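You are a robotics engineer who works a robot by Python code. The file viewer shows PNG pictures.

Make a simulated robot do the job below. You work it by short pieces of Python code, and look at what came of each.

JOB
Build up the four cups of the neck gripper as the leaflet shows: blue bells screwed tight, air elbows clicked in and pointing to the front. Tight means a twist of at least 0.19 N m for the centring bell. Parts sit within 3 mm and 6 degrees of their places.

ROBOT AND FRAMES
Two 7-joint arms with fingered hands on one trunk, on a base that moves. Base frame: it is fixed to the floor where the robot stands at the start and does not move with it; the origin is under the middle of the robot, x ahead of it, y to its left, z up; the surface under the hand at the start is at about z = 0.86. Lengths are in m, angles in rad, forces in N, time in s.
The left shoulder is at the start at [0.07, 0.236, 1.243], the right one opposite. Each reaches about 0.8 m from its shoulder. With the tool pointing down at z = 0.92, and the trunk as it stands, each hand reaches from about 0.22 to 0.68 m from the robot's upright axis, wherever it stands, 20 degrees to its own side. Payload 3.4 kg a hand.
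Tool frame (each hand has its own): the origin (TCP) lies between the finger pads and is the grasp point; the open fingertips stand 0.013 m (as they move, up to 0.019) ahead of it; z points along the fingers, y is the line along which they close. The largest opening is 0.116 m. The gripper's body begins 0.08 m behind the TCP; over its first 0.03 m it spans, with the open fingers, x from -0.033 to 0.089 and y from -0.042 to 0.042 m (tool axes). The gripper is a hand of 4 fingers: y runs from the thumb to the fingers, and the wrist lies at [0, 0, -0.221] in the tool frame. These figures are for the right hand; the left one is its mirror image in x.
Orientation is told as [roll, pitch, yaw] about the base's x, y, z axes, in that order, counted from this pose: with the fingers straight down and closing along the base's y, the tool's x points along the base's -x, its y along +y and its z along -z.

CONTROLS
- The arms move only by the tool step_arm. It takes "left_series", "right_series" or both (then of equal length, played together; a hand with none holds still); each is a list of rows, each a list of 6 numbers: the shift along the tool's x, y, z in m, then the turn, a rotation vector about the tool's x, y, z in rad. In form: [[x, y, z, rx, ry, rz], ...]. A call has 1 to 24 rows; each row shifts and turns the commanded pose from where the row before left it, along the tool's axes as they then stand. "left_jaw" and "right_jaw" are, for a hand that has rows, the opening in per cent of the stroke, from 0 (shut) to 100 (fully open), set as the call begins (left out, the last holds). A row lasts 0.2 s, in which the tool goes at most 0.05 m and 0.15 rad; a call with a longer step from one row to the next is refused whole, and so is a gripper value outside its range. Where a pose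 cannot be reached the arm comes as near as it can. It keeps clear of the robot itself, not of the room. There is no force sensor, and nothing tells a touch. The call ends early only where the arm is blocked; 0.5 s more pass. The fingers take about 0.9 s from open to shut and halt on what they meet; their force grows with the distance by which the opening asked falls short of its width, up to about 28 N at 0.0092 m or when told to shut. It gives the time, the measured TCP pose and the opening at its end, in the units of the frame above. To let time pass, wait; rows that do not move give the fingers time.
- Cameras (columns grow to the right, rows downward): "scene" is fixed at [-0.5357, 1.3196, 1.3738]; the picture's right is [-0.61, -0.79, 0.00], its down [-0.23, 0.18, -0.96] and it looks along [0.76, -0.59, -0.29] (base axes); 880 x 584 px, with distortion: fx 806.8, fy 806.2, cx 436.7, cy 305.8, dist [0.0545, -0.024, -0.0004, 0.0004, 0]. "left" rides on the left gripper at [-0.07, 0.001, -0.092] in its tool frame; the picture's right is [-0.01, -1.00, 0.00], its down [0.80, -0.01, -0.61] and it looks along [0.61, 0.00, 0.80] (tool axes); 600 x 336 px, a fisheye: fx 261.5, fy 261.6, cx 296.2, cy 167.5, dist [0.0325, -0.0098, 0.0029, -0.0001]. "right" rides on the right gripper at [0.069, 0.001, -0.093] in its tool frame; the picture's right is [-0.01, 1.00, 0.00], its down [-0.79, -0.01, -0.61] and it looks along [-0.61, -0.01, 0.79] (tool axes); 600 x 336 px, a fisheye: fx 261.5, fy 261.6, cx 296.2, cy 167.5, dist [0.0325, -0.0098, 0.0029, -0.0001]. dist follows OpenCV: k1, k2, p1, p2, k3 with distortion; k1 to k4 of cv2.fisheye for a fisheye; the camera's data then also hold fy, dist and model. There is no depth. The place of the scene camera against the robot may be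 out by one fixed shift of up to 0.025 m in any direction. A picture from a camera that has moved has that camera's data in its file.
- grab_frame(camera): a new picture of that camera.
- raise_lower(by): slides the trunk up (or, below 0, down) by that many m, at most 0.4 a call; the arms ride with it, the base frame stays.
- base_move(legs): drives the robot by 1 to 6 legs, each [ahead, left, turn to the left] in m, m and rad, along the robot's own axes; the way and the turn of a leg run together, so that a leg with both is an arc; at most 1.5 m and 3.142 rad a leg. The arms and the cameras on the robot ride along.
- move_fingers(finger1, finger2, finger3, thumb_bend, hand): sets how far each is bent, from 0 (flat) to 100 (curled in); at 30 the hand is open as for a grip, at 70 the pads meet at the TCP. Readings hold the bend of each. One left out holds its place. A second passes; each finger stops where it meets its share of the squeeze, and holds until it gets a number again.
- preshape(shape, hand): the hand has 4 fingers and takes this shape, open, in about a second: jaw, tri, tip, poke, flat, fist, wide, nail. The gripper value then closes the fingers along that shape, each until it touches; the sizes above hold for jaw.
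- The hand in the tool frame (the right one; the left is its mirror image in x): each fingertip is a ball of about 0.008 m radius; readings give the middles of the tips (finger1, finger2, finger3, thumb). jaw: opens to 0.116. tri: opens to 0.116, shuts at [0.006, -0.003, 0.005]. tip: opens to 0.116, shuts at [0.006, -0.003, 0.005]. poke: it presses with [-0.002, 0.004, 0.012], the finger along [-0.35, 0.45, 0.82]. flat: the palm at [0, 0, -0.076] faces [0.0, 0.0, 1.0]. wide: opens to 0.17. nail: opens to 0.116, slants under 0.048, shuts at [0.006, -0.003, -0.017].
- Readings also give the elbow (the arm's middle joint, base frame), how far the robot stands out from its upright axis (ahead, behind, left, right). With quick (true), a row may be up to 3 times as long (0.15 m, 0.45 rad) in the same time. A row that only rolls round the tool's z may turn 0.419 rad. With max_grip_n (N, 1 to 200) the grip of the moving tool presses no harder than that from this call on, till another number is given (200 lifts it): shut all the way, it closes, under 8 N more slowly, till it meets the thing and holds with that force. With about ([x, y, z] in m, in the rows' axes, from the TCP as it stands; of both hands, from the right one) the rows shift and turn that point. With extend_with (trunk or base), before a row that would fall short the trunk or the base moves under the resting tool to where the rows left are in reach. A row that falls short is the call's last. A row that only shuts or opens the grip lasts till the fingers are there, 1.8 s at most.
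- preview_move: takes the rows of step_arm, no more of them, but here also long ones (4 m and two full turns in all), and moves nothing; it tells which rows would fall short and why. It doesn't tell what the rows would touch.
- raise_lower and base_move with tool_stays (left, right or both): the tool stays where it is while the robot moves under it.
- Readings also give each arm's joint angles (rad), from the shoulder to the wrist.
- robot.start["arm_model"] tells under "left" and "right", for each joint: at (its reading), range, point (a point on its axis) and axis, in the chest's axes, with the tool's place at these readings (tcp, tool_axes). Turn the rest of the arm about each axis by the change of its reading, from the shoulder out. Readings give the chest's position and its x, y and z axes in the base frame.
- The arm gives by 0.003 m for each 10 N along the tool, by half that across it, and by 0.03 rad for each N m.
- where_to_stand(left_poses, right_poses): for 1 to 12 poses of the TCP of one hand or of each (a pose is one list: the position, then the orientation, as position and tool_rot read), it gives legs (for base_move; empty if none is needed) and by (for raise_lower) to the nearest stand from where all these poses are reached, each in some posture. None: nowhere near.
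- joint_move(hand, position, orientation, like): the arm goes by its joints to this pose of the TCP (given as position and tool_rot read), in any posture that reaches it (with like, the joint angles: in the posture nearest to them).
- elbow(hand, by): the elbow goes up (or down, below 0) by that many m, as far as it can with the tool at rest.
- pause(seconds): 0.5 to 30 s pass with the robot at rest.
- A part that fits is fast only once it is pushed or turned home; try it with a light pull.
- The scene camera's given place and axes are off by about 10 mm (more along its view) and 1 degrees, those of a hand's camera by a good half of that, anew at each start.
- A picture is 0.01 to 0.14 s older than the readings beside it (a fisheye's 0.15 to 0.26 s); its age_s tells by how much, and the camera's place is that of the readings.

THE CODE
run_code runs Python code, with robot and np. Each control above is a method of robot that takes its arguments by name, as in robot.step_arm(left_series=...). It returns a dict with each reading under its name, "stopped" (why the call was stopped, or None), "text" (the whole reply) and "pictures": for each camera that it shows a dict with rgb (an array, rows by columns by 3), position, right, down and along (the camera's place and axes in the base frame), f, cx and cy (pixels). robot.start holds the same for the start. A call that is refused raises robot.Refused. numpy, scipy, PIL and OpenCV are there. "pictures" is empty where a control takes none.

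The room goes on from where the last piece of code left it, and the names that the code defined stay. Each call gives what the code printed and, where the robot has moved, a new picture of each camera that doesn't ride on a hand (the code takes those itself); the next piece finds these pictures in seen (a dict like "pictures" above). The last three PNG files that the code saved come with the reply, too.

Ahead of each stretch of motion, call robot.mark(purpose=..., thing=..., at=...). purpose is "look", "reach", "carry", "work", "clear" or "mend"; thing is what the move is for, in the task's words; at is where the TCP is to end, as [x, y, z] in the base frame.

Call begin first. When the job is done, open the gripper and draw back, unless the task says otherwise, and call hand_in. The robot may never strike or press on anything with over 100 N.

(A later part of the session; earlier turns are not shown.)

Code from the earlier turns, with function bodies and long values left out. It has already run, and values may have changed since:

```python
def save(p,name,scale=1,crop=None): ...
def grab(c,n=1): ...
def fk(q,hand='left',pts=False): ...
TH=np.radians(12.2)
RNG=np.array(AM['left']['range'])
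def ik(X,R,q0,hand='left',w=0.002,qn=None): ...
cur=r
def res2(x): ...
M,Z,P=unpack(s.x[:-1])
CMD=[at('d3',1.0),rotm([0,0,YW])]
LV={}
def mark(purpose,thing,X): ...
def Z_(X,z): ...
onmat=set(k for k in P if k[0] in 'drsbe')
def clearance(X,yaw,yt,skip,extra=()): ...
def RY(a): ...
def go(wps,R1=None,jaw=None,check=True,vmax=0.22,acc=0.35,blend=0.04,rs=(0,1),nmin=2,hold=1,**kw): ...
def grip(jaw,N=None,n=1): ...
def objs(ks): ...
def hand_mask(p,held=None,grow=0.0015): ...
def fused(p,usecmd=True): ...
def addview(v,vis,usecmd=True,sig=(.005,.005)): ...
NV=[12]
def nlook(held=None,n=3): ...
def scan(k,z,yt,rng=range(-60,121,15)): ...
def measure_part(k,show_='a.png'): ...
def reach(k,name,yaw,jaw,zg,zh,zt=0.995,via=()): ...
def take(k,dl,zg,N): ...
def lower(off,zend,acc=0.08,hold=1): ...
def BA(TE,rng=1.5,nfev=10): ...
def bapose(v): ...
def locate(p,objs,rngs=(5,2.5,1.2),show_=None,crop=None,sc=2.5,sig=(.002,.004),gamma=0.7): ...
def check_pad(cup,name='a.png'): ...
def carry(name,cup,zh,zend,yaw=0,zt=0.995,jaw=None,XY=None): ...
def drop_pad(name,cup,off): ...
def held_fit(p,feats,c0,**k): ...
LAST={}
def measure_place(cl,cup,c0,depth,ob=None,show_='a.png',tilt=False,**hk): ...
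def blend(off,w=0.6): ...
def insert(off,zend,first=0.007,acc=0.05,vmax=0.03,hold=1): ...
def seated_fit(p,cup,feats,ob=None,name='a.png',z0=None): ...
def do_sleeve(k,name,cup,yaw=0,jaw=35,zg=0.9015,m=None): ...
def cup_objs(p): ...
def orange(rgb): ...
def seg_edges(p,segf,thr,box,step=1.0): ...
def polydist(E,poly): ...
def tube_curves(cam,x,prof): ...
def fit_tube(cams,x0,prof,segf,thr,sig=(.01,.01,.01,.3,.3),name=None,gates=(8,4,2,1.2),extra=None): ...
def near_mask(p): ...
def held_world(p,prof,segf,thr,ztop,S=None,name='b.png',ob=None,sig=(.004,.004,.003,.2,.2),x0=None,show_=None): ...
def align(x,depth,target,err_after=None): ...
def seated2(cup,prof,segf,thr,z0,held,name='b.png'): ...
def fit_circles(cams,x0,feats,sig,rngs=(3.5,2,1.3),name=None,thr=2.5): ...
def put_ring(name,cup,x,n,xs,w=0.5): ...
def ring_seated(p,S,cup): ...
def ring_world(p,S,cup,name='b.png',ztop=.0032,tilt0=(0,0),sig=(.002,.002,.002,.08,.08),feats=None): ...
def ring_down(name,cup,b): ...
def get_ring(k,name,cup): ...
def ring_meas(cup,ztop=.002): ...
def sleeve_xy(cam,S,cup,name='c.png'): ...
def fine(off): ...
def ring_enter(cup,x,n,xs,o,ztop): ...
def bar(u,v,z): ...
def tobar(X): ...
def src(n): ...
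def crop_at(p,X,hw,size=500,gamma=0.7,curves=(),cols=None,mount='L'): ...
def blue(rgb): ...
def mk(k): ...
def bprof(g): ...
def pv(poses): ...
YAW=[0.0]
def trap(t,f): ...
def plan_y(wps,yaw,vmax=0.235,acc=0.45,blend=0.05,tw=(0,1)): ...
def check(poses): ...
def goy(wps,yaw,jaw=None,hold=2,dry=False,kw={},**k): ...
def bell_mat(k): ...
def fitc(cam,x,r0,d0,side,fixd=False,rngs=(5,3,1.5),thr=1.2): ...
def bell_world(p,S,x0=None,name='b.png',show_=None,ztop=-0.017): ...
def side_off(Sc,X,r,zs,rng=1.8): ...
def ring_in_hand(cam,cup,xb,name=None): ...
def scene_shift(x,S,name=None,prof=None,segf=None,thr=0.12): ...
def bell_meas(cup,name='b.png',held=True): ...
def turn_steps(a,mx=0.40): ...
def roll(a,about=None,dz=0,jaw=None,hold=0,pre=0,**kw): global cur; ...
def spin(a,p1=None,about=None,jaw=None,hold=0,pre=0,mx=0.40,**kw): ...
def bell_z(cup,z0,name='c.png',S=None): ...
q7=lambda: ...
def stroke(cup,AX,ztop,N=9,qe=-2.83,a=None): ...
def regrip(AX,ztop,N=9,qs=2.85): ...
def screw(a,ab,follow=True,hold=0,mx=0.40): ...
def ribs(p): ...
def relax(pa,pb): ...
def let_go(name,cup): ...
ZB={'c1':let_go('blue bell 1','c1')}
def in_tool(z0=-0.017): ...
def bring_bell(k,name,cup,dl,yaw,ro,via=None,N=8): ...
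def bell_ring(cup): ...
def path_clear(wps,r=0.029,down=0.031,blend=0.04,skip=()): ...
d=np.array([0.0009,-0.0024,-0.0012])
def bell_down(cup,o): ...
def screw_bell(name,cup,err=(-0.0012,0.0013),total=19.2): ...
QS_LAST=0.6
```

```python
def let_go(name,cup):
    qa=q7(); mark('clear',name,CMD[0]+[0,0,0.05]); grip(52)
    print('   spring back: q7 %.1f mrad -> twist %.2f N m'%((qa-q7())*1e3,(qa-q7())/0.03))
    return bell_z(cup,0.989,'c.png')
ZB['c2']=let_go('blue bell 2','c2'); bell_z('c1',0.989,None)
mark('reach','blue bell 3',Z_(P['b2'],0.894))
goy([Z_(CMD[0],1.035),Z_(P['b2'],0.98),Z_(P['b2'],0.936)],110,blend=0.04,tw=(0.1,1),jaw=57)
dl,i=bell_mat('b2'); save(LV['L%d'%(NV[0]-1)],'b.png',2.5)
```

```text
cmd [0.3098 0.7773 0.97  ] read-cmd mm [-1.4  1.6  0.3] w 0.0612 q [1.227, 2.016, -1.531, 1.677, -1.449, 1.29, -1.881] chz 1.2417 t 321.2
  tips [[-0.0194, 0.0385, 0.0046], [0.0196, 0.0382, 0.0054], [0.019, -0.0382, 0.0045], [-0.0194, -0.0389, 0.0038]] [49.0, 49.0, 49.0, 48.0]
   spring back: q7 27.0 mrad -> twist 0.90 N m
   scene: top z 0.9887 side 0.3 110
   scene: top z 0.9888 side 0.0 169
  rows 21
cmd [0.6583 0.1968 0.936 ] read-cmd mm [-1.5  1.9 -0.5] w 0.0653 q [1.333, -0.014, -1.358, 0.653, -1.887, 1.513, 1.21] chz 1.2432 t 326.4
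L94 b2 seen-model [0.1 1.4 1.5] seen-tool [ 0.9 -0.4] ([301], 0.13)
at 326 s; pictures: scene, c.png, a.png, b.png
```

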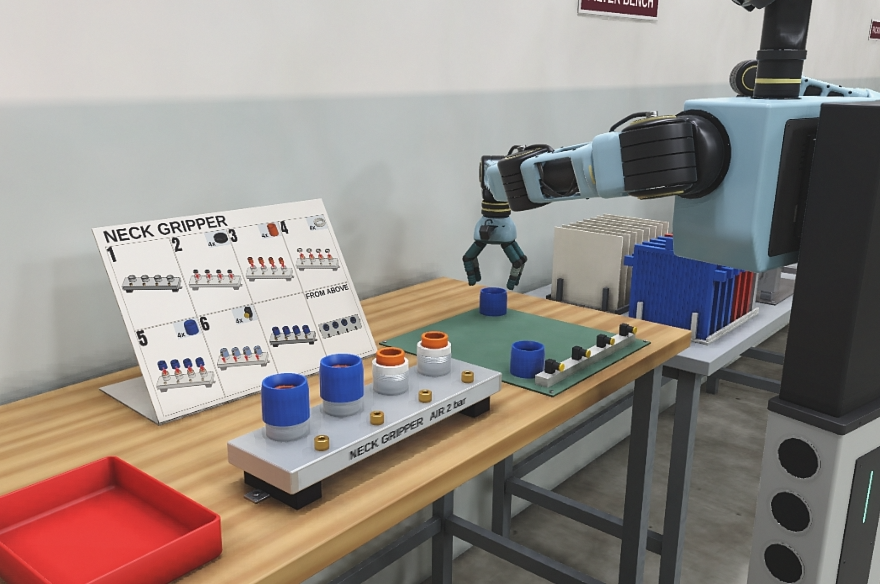

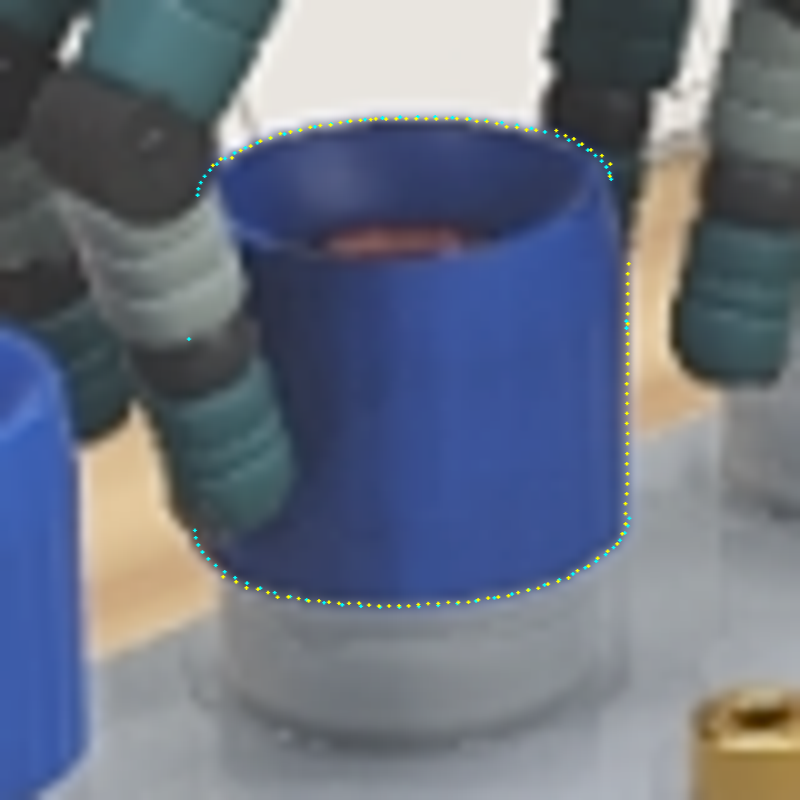

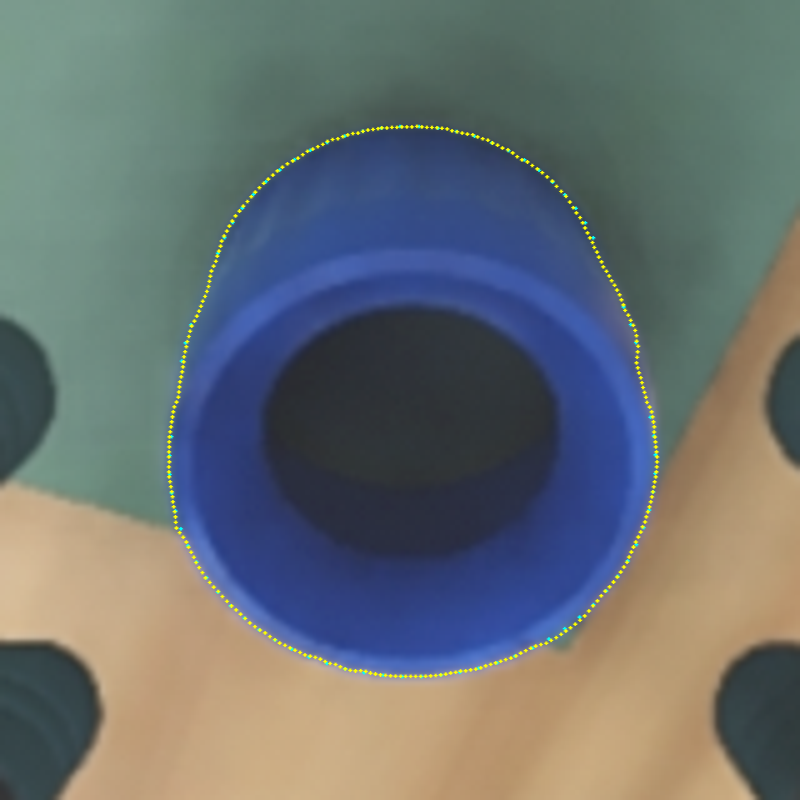

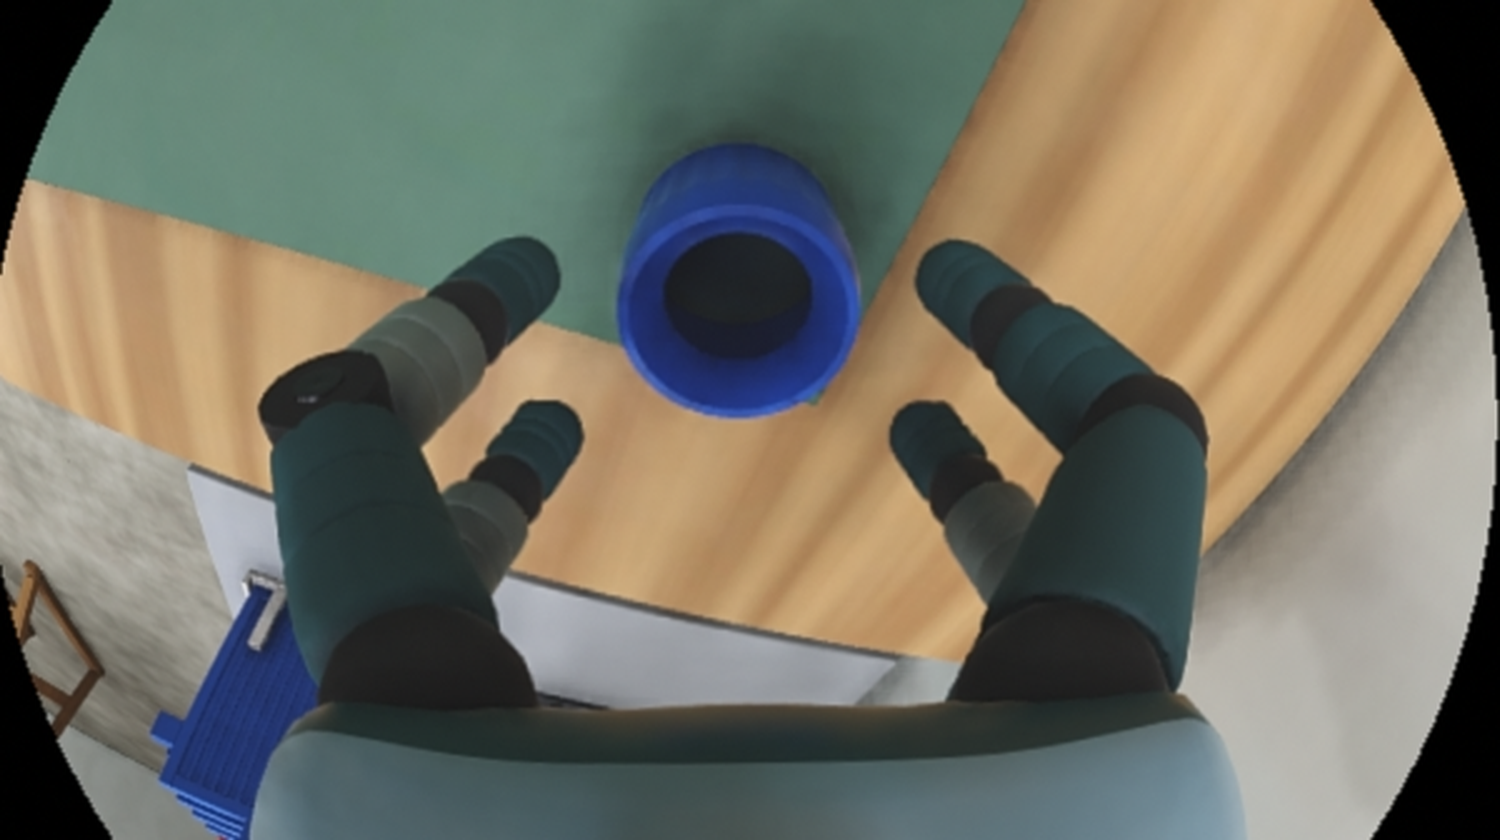

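```python
o,b=bring_bell('b2','blue bell 3','c3',dl,238,np.array([0.0004,-0.0012]))
```

```text
cmd [0.659  0.1965 0.894 ] read-cmd mm [1.3 3.4 1.2] w 0.0653 q [1.286, -0.103, -1.377, 0.461, -1.895, 1.417, 1.121] chz 1.2432 t 328.0
cmd [0.659  0.1965 0.894 ] read-cmd mm [1.4 3.7 0.9] w 0.0397 q [1.286, -0.103, -1.377, 0.461, -1.897, 1.417, 1.121] chz 1.2432 t 329.6
  tips [[-0.0199, 0.0279, 0.0048], [0.019, 0.0302, 0.0046], [0.019, -0.0277, 0.0056], [-0.0188, -0.027, 0.004]] [56.0, 55.0, 56.0, 57.0]
   in tool [ -0.1   0.7 -17.3] ([305], 0.13)
  rows 22
cmd [0.3296 0.684  0.9965] read-cmd mm [-2.1  0.7  2. ] w 0.0395 q [1.119, 2.079, -1.37, 2.03, -1.463, 1.299, 2.752] chz 1.2466 t 334.9
L96 tool-cmd [-2.4  2.5  1.3] (61, 0.29) top in tool [  0.5   0.5 -17. ] tilt [0.4 0.1] ([271], 0.1) scene shift [-0.1 -0.5] 49
   bottom-cup [-1.6  1.9 18. ] top z 1.0143
   hand: ring-cup [-0.7  0.5] 29 0.3 bell-ring [-0.9  1.3] along e -0.5 | scene along e: ring -0.3 bell -0.7 (np.float64(-0.5620556744404974), array([14., 12.]))
   bell-ring [-1.   1.2] gap 6.3
at 335 s; pictures: scene, b.png, a.png
```

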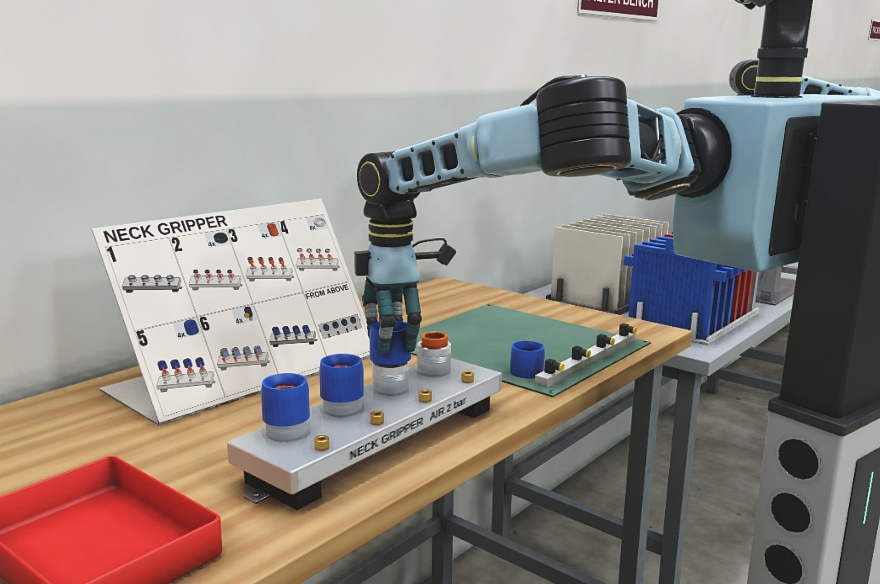

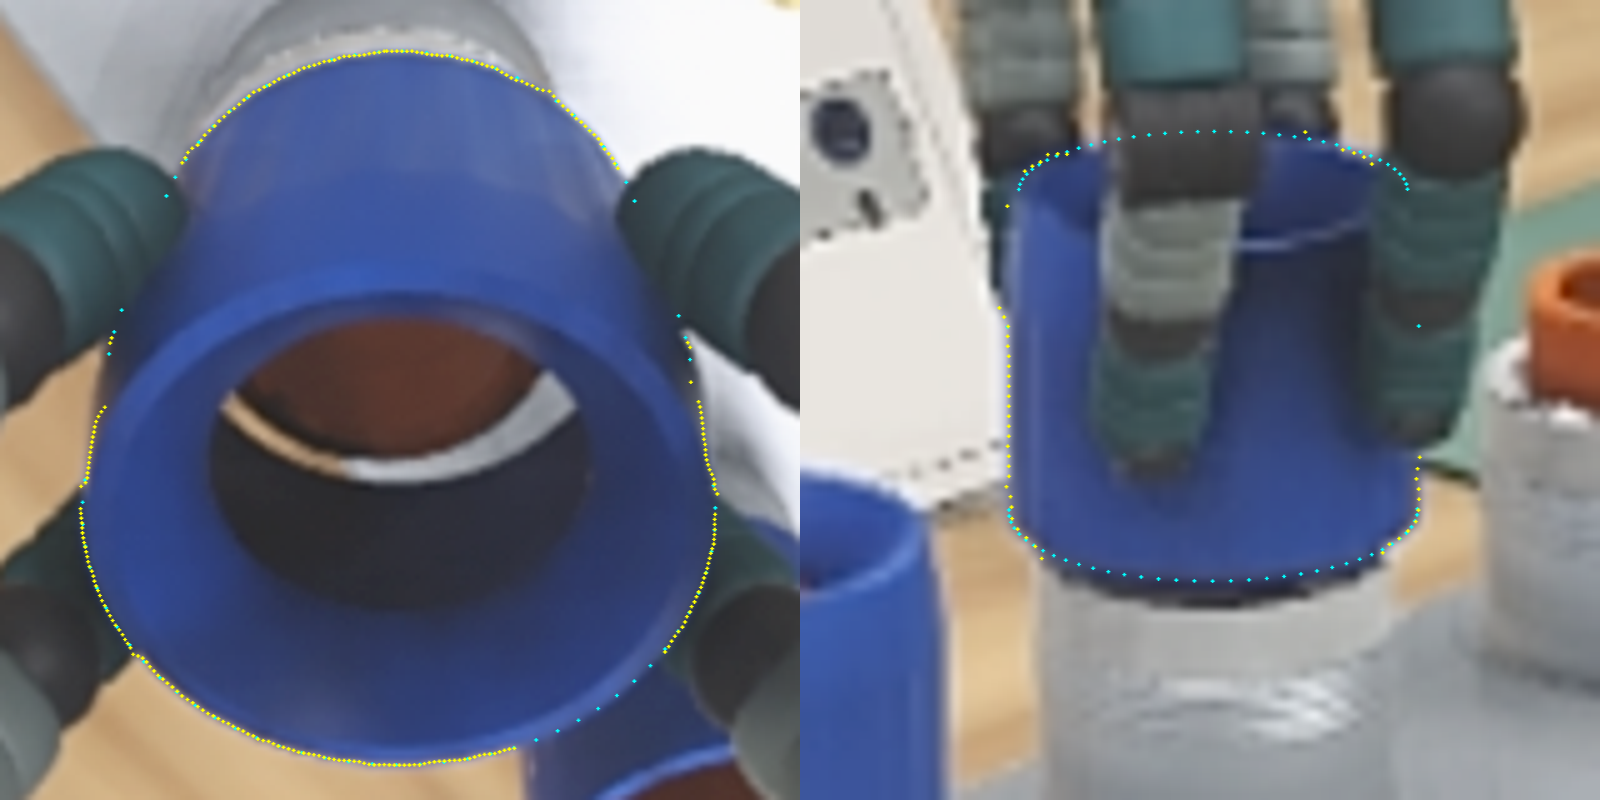

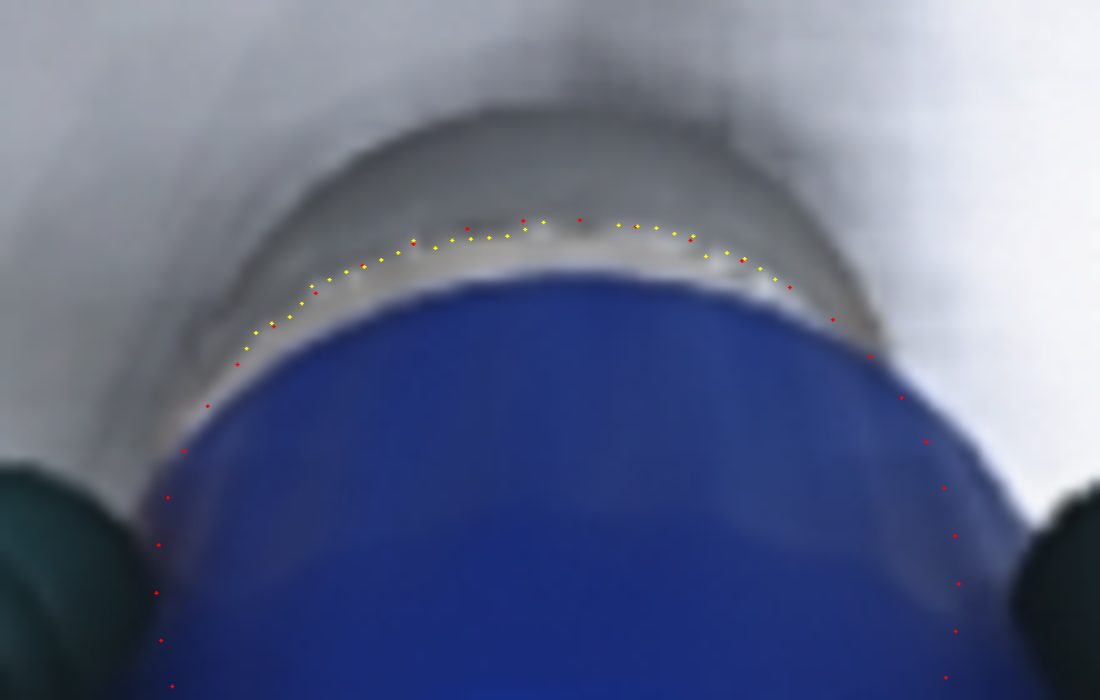

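```python
x,n,b=bell_down('c3',np.array([-0.0005,0.0004]))
```

```text
cmd [0.3301 0.6836 0.9862] read-cmd mm [-1.1  2.8  0.7] w 0.0395 q [1.107, 2.065, -1.395, 2.021, -1.477, 1.264, 2.758] chz 1.2466 t 336.2
L97 tool-cmd [-1.4  1.6  1.2] (57, 0.26) top in tool [  0.4   0.4 -17.1] tilt [ 0.3 -0. ] ([274], 0.11) scene shift [-0.9 -2. ] 85
   bottom-cup [0.4 1.1 6.2] top z 1.0025
cmd [0.3297 0.6827 0.9765] read-cmd mm [-0.6  2.1  2.2] w 0.0399 q [1.096, 2.056, -1.414, 2.019, -1.485, 1.236, 2.763] chz 1.2466 t 337.8
L98 tool-cmd [-1.3  1.3  1.7] (46, 0.29) top in tool [  0.5   0.5 -17.3] tilt [ 0.2 -0.1] ([272], 0.11) scene shift [-0.7 -0.9] 85
   bottom-cup [ 0.2 -0.2 -1.7] top z 0.9946
at 338 s; pictures: scene, a.png, b.png
```

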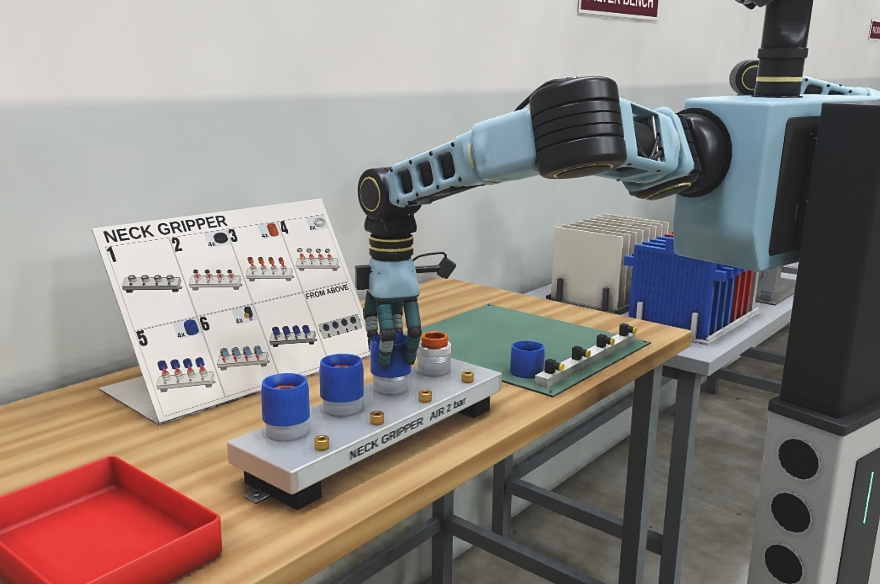

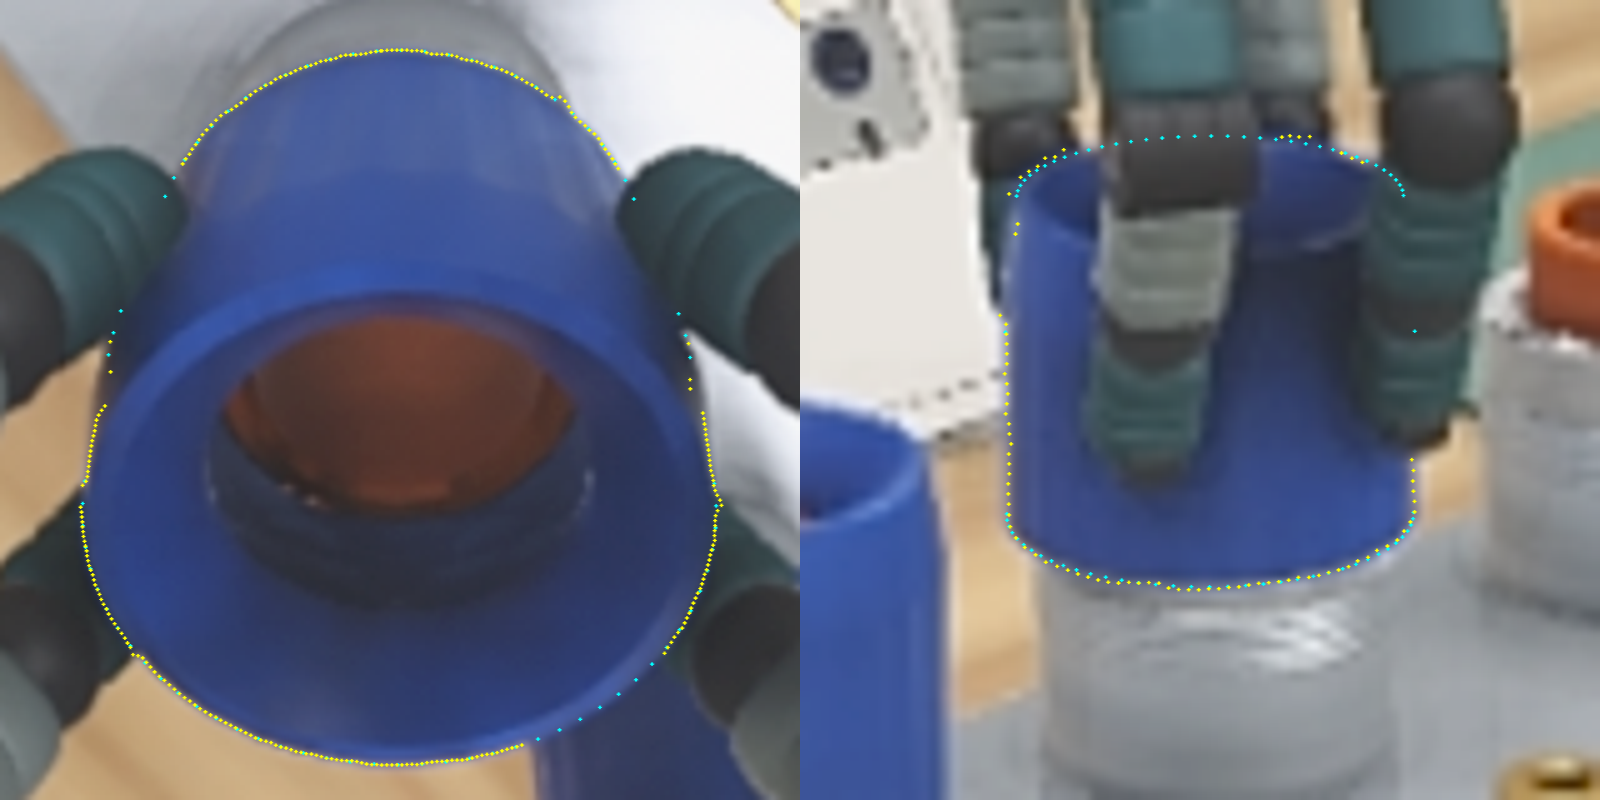

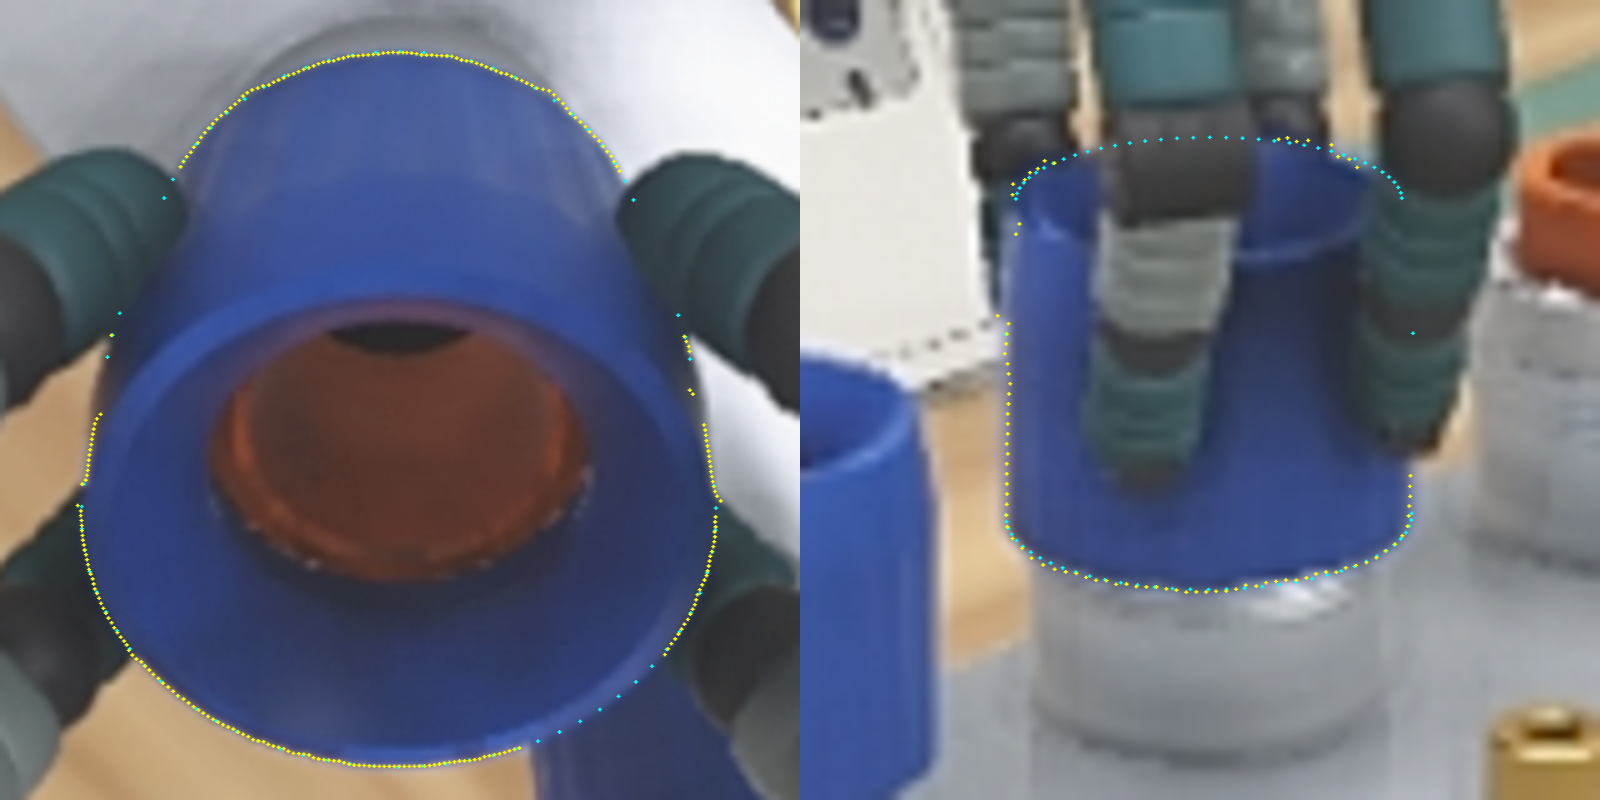

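```python
def regrip(AX,ztop,N=9,qs=2.85):
    spin(-(qs-q7()),Z_(AX,ztop-0.016),jaw=50,pre=1)
    grip(0,N); return in_tool(-0.016)*[0.8,0.8,0]
def screw_bell(name,cup,err=(-0.0013,0.0014),total=19.15):
    mark('work',name,Z_(P[cup],0.972))
    AX=np.r_[P[cup][:2]-err,0]; ab=LAST['tin']*[1,1,0]; done=0; z=0.9946
    a=q7()+2.83; spin(a,CMD[0]+CMD[1]@ab+[0,0,-0.002*a/(2*np.pi)-0.0005],about=ab); done+=a
    while True:
        zn=bell_z(cup,z-0.0016,'a.png'); print('   turned %.2f rad, expected top %.4f'%(done,0.9947-done*0.002/2/np.pi))
        assert zn<z-0.0009; z=zn; left=total-done
        if left<=5.4:
            ab=regrip(AX,z,5,qs=min(2.85,max(left+0.7-2.83,QS_LAST))); lag=screw(left,ab,hold=1,mx=0.3); break
        ab=regrip(AX,z,8); a=min(q7()+2.83,left-1.0); screw(a,ab); done+=a
    z=bell_z(cup,0.989,'a.png'); return lag,ab
QS_LAST=2.2
lag,ab=screw_bell('blue bell 3','c3')
```

```text
cmd [0.33   0.6823 0.9742] yaw -82 read-cmd [-0.5  1.5  2. ] lag mrad [ 1.4 -3.8  8.2] w 0.0404 q [1.183, 2.051, -1.468, 2.023, -1.517, 1.274, -2.817] t 341.5 rows 15
   scene: top z 0.9928 side -0.1 117
   turned 5.59 rad, expected top 0.9929
cmd [0.3307 0.6838 0.9768] yaw 242 read-cmd [-1.7  1.   0.3] lag mrad [-0.3  6.3  4.4] w 0.0579 q [1.065, 2.056, -1.384, 2.016, -1.473, 1.237, 2.838] t 346.1 rows 16
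cmd [0.3307 0.6838 0.9768] read-cmd mm [-1.5  0.8 -0. ] w 0.04 q [1.065, 2.056, -1.384, 2.018, -1.475, 1.237, 2.838] chz 1.2418 t 347.6
  tips [[-0.0187, 0.0295, 0.0053], [0.0189, 0.0283, 0.0043], [0.0192, -0.0282, 0.0043], [-0.0189, -0.0271, 0.0046]] [56.0, 56.0, 56.0, 57.0]
   in tool [ -0.5   0.3 -16.7] ([270], 0.16)
cmd [0.3304 0.6836 0.975 ] yaw -83 read-cmd [-0.5  1.5 -0.2] lag mrad [2.5 2.  1.2] w 0.0403 q [1.183, 2.049, -1.464, 2.021, -1.518, 1.279, -2.822] t 351.2 rows 15
   scene: top z 0.9912 side -0.1 118
   turned 11.26 rad, expected top 0.9911
cmd [0.3307 0.6838 0.9752] yaw 242 read-cmd [-2.2  1.9 -0.2] lag mrad [-0.9  4.4  2.4] w 0.0582 q [1.089, 2.051, -1.408, 2.014, -1.484, 1.241, 2.843] t 355.7 rows 16
cmd [0.3307 0.6838 0.9752] read-cmd mm [-2.   1.9 -0.5] w 0.0409 q [1.089, 2.051, -1.408, 2.014, -1.484, 1.239, 2.843] chz 1.2436 t 356.9
  tips [[-0.0187, 0.0294, 0.0055], [0.0196, 0.0289, 0.0048], [0.0189, -0.0286, 0.0044], [-0.0182, -0.0272, 0.004]] [56.0, 56.0, 56.0, 56.0]
   in tool [ -0.7   0.4 -16. ] ([269], 0.15)
cmd [0.3303 0.6836 0.9734] yaw -83 read-cmd [-2.1  2.   0.9] lag mrad [-0.3  0.9  2.2] w 0.0412 q [1.168, 2.049, -1.461, 2.019, -1.511, 1.265, -2.826] t 360.5 rows 15
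   scene: top z 0.9893 side -0.1 118
   turned 16.93 rad, expected top 0.9893
cmd [0.3307 0.6838 0.9733] yaw 205 read-cmd [-2.7  1.6  1.4] lag mrad [3.2 2.5 9.4] w 0.0581 q [1.087, 2.053, -1.41, 2.019, -1.491, 1.234, 2.206] t 364.8 rows 15
cmd [0.3307 0.6838 0.9733] read-cmd mm [-2.8  1.7  1.2] w 0.0431 q [1.087, 2.053, -1.41, 2.019, -1.491, 1.232, 2.204] chz 1.2437 t 365.9
  tips [[-0.0181, 0.0286, 0.0031], [0.0198, 0.0299, 0.0042], [0.0195, -0.0299, 0.0045], [-0.0186, -0.0288, 0.0042]] [56.0, 55.0, 55.0, 55.0]
   in tool [ -0.4  -0.3 -16. ] ([320], 0.15)
cmd [0.3301 0.6835 0.9726] yaw 78 read-cmd [-2.2  2.3  1.4] lag mrad [ 6.   0.1 18.2] w 0.041 q [1.141, 2.054, -1.445, 2.026, -1.51, 1.251, 0.002] t 368.3 rows 10
   scene: top z 0.9887 side -0.2 105
at 368 s; pictures: scene, a.png
```

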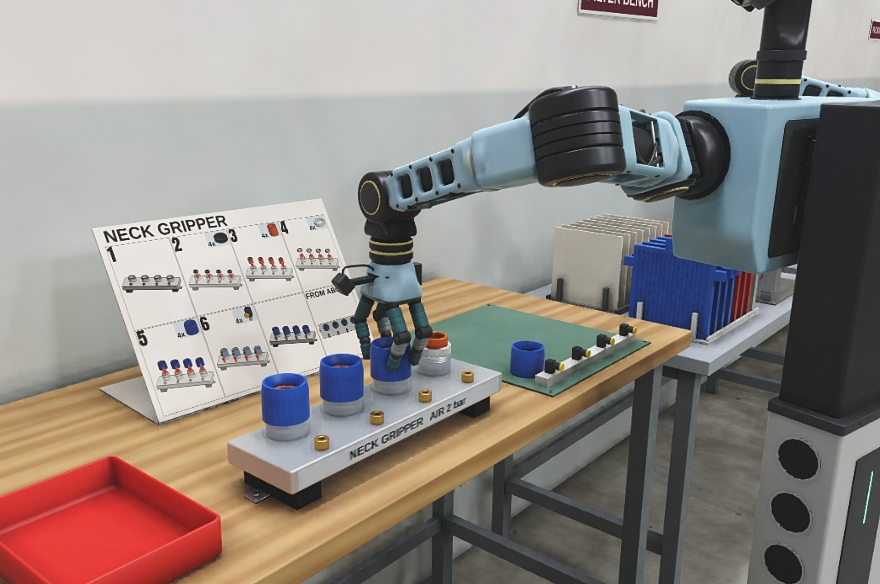

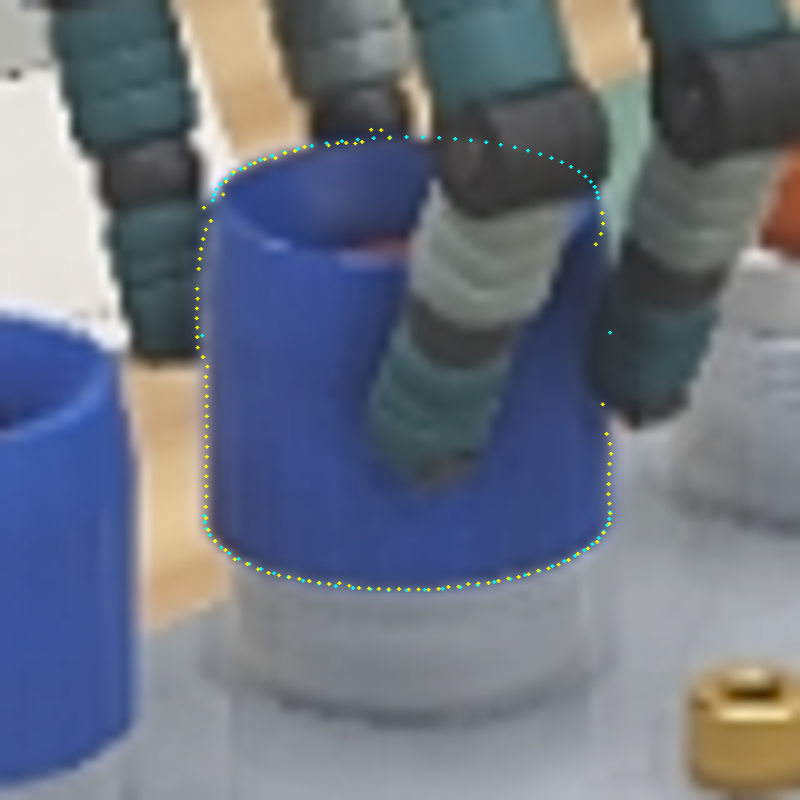

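```python
ZB['c3']=let_go('blue bell 3','c3'); bell_z('c2',0.989,None)
print(RNG); print({k:cur[k] for k in cur if 'chest' in k})
ch=np.array(cur['chest position']); q0=np.array(cur['left_joint angles'])
T,A=fk(q0); print(T+ch,CMD[0])
def sweep(pts,dch,q=None):
    q=q0.copy() if q is None else q; out=[]; prev=(CMD[0],YAW[0])
    for nm,X,yaw in pts:
        worst=0; mg=9
        for s in np.linspace(0,1,7)[1:]:
            q,e=ik(prev[0]+(X-prev[0])*s-ch-dch,RY(prev[1]+(yaw-prev[1])*s),q); worst=max(worst,e); mg=min(mg,np.minimum(q-RNG[:,0],RNG[:,1]-q).min())
        prev=(X,yaw); out.append('%s e%.0f m%.2f q%s'%(nm,worst*1e3,mg,q.round(1)))
    return out
pts=[('up',Z_(CMD[0],1.03),78),('b1 top',Z_(P['b1'],1.0),180),('b1',Z_(P['b1'],0.894),180),('b1 top',Z_(P['b1'],1.02),180),('c4',Z_(P['c4'],1.04),215),('c4',Z_(P['c4'],0.975),215),('up',Z_(P['c4'],1.03),0),('e1',Z_(P['e1'],0.97),0),('e1',Z_(P['e1'],0.89),0),('e1',Z_(P['e1'],0.98),0),('p1',Z_(P['p1'],0.95),0),('e4',Z_(P['e4'],0.93),0),('p4',Z_(P['p4'],0.98),0)]
for d in ([0,0,0.14],[0,0,0.18],[-0.09,0,0],[-0.11,0,0]):
    print(d); print('\n'.join('   '+s for s in sweep(pts,np.array(d))))
```

```text
cmd [0.3301 0.6835 0.9726] read-cmd mm [-2.1  1.8  0.5] w 0.0605 q [1.14, 2.054, -1.449, 2.025, -1.51, 1.251, -0.01] chz 1.2443 t 369.6
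  tips [[-0.0189, 0.0382, 0.0038], [0.0195, 0.0378, 0.0046], [0.0186, -0.0374, 0.0044], [-0.0182, -0.0392, 0.0043]] [49.0, 49.0, 49.0, 49.0]
   spring back: q7 12.0 mrad -> twist 0.40 N m
   scene: top z 0.9887 side 0.0 113
   scene: top z 0.9886 side 0.0 155
[[-1.1519  2.9671]
 [-0.4014  2.5656]
 [-2.5656  2.5656]
 [ 0.0349  2.5133]
 [-2.8623  2.8623]
 [-2.0071  2.0071]
 [-3.002   3.002 ]]
{'chest position': [0.061, 0.1556, 1.2443], 'chest axes': [[1.0, 0.0014, -0.0008], [-0.0014, 1.0, -0.0004], [0.0008, 0.0004, 1.0]]}
[0.3252 0.6826 0.9761] [0.3301 0.6835 0.9726]
[0, 0, 0.14]
   up e0 m0.60 q[ 1.   1.9 -1.6  1.9 -1.6  1.   0. ]
   b1 top e0 m0.05 q[ 1.   1.2 -1.6  2.3 -2.1  1.3  2.9]
   b1 e0 m0.05 q[ 0.8  1.  -1.7  2.  -2.3  1.1  3. ]
   b1 top e0 m0.05 q[ 1.   1.2 -1.6  2.3 -2.1  1.3  2.9]
   c4 e0 m0.07 q[ 1.   1.8 -1.6  2.2 -1.7  1.1  2.8]
   c4 e0 m0.19 q[ 1.   1.7 -1.7  2.  -1.8  0.9  2.8]
   up e0 m0.37 q[ 0.9  1.8 -1.5  2.1 -1.7  1.  -1. ]
   e1 e0 m0.11 q[ 0.8  1.3 -1.6  2.4 -2.3  1.2 -0.1]
   e1 e0 m0.16 q[ 0.7  1.1 -1.7  2.1 -2.5  1.1 -0.1]
   e1 e0 m0.09 q[ 0.8  1.3 -1.6  2.4 -2.3  1.3 -0.1]
   p1 e0 m0.10 q[ 1.   1.7 -2.   1.1 -0.8  0.8 -2.3]
   e4 e0 m0.24 q[ 0.9  0.2 -1.7  1.7 -2.3  1.4  0.2]
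   p4 e0 m0.16 q[ 0.9  1.9 -1.7  2.2 -2.   0.8 -0.9]
[0, 0, 0.18]
   up e0 m0.68 q[ 1.   1.8 -1.7  1.8 -1.6  0.9  0. ]
   b1 top e0 m0.05 q[ 0.9  1.2 -1.6  2.2 -2.2  1.2  2.9]
   b1 e0 m0.05 q[ 0.8  1.  -1.7  1.9 -2.3  1.   2.9]
   b1 top e0 m0.05 q[ 0.9  1.2 -1.6  2.3 -2.2  1.3  2.9]
   c4 e0 m0.06 q[ 1.   1.8 -1.6  2.1 -1.8  1.   2.8]
   c4 e0 m0.15 q[ 0.9  1.6 -1.7  1.9 -1.9  0.8  2.8]
   up e0 m0.45 q[ 0.9  1.7 -1.5  2.1 -1.8  0.9 -0.9]
   e1 e0 m0.23 q[ 0.7  1.2 -1.7  2.3 -2.4  1.2 -0.1]
   e1 e0 m0.28 q[ 0.6  1.  -1.7  2.  -2.5  1.  -0.1]
   e1 e0 m0.21 q[ 0.7  1.2 -1.6  2.3 -2.4  1.2 -0.1]
   p1 e0 m0.22 q[ 0.7  1.5 -1.9  0.9 -0.6  0.7 -2.5]
   e4 e0 m0.37 q[ 0.7  0.2 -1.6  1.6 -2.4  1.4  0.1]
   p4 e0 m0.28 q[ 0.7  1.7 -1.7  2.1 -2.   0.7 -0.8]
[-0.09, 0, 0]
   up e0 m0.46 q[ 1.2  1.7 -1.3  1.8 -1.5  1.5  0. ]
   b1 top e0 m0.21 q[ 1.3  1.1 -1.3  2.1 -1.7  1.6  2.8]
   b1 e0 m0.22 q[ 1.1  1.1 -1.4  2.  -1.9  1.4  2.8]
   b1 top e0 m0.21 q[ 1.3  1.1 -1.3  2.1 -1.7  1.7  2.8]
   c4 e0 m0.21 q[ 1.3  1.6 -1.2  2.  -1.5  1.6  2.7]
   c4 e0 m0.27 q[ 1.2  1.6 -1.3  1.9 -1.6  1.4  2.7]
   up e0 m0.43 q[ 1.3  1.6 -1.3  2.  -1.6  1.6 -1. ]
   e1 e0 m0.16 q[ 1.2  1.2 -1.4  2.4 -1.8  1.5 -0.3]
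   e1 e0 m0.17 q[ 1.   1.2 -1.5  2.2 -2.   1.4 -0.3]
   e1 e0 m0.15 q[ 1.2  1.2 -1.3  2.4 -1.7  1.6 -0.3]
   p1 e0 m0.14 q[ 1.2  1.8 -1.6  1.2 -1.4  1.3 -2. ]
   e4 e0 m0.21 q[ 1.3  0.2 -1.5  1.7 -1.9  1.6  0.1]
   p4 e0 m0.19 q[ 1.3  1.8 -1.5  2.2 -1.6  1.4 -1. ]
[-0.11, 0, 0]
   up e0 m0.44 q[ 1.3  1.7 -1.3  1.7 -1.5  1.6  0. ]
   b1 top e0 m0.25 q[ 1.3  1.1 -1.3  2.1 -1.7  1.6  2.8]
   b1 e0 m0.26 q[ 1.1  1.  -1.4  2.  -1.9  1.4  2.7]
   b1 top e0 m0.25 q[ 1.3  1.1 -1.3  2.1 -1.7  1.7  2.8]
   c4 e0 m0.24 q[ 1.3  1.5 -1.2  1.9 -1.6  1.6  2.7]
   c4 e0 m0.28 q[ 1.2  1.5 -1.3  1.9 -1.6  1.4  2.7]
   up e0 m0.41 q[ 1.3  1.5 -1.3  1.9 -1.6  1.6 -1. ]
   e1 e0 m0.24 q[ 1.2  1.2 -1.4  2.3 -1.8  1.5 -0.3]
   e1 e0 m0.25 q[ 1.1  1.1 -1.5  2.2 -2.   1.4 -0.3]
   e1 e0 m0.23 q[ 1.2  1.2 -1.4  2.3 -1.7  1.6 -0.3]
   p1 e0 m0.22 q[ 1.2  1.7 -1.5  1.1 -1.4  1.3 -2. ]
   e4 e0 m0.29 q[ 1.3  0.2 -1.5  1.6 -1.9  1.6  0. ]
   p4 e0 m0.27 q[ 1.3  1.8 -1.4  2.1 -1.6  1.4 -1. ]
at 370 s; pictures: scene, c.png
```

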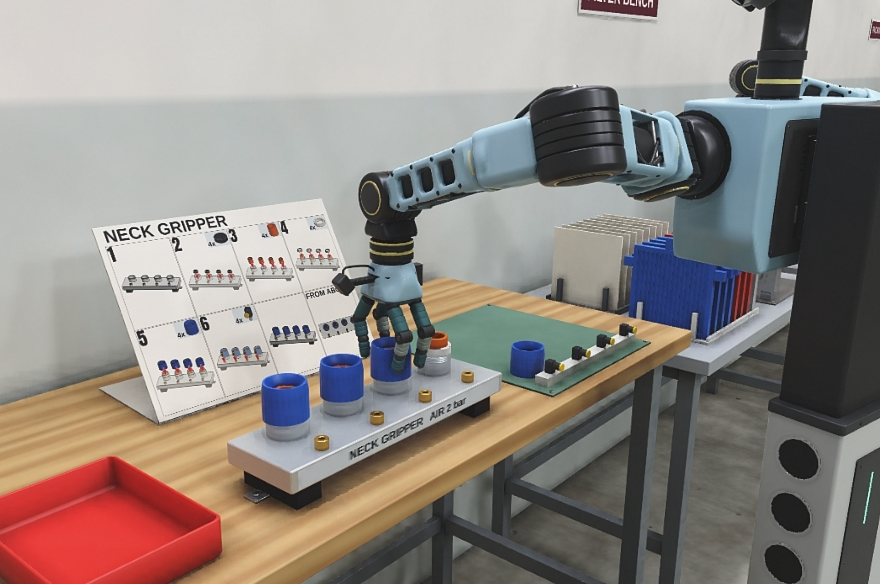

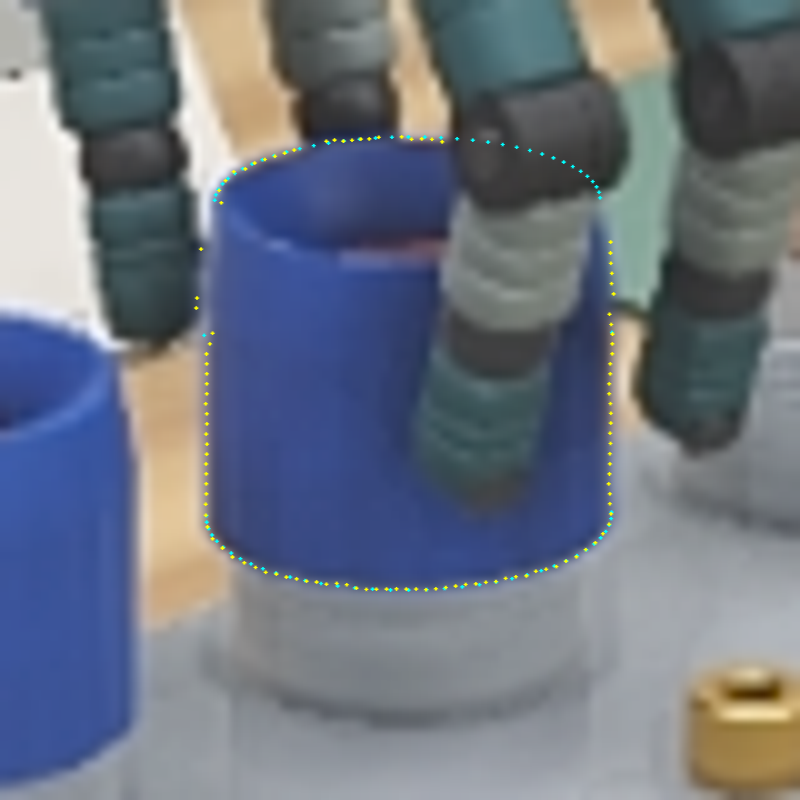

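```python
mark('clear','blue bell 3',CMD[0]+[0,0,0.17])
r0=cur; cur=robot.raise_lower(by=0.17); print(cur['stopped'],cur['left_position'],cur['left_tool_rot'],cur['chest position'],cur['chest axes'],cur['clock'],cur['left_joint angles'])
dz=np.array(cur['left_position'])-np.array(r0['left_position']); print(dz)
assert abs(dz[2]-0.17)<0.006
CMD[0]=CMD[0]+[0,0,0.17]
mark('reach','blue bell 4',Z_(P['b1'],0.894))
print(clearance(Z_(P['b1'],0.894),TH+np.radians(172),0.041,['b1']))
goy([Z_(P['b1']+[0,0.02,0],0.985),Z_(P['b1'],0.936)],172,blend=0.04,jaw=57)
dl,i=bell_mat('b1'); p=LV['L%d'%(NV[0]-1)]; p['rgb']=grab('left',10)['rgb']; save(p,'b.png',2.5)
```

```text
None [0.3266, 0.684, 1.1425] [-0.001, -0.003, 1.586] [0.0622, 0.1553, 1.4131] [[1.0, 0.0014, -0.0009], [-0.0014, 1.0, -0.0004], [0.0009, 0.0004, 1.0]] 372.2 [1.145, 2.054, -1.452, 2.026, -1.513, 1.251, -0.009]
[-0.0014 -0.0013  0.1694]
(np.float64(0.01337618964278698), 'rack')
  rows 16
cmd [0.366 0.382 0.936] read-cmd mm [-1.5  1.8  1.4] w 0.065 q [0.813, 1.08, -1.653, 2.061, -2.293, 1.126, 2.813] chz 1.4146 t 376.2
L102 b1 seen-model [-3.  -0.6  1.9] seen-tool [-1.3 -2.2] ([289], 0.12)
at 376 s; pictures: scene, a.png, b.png
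```

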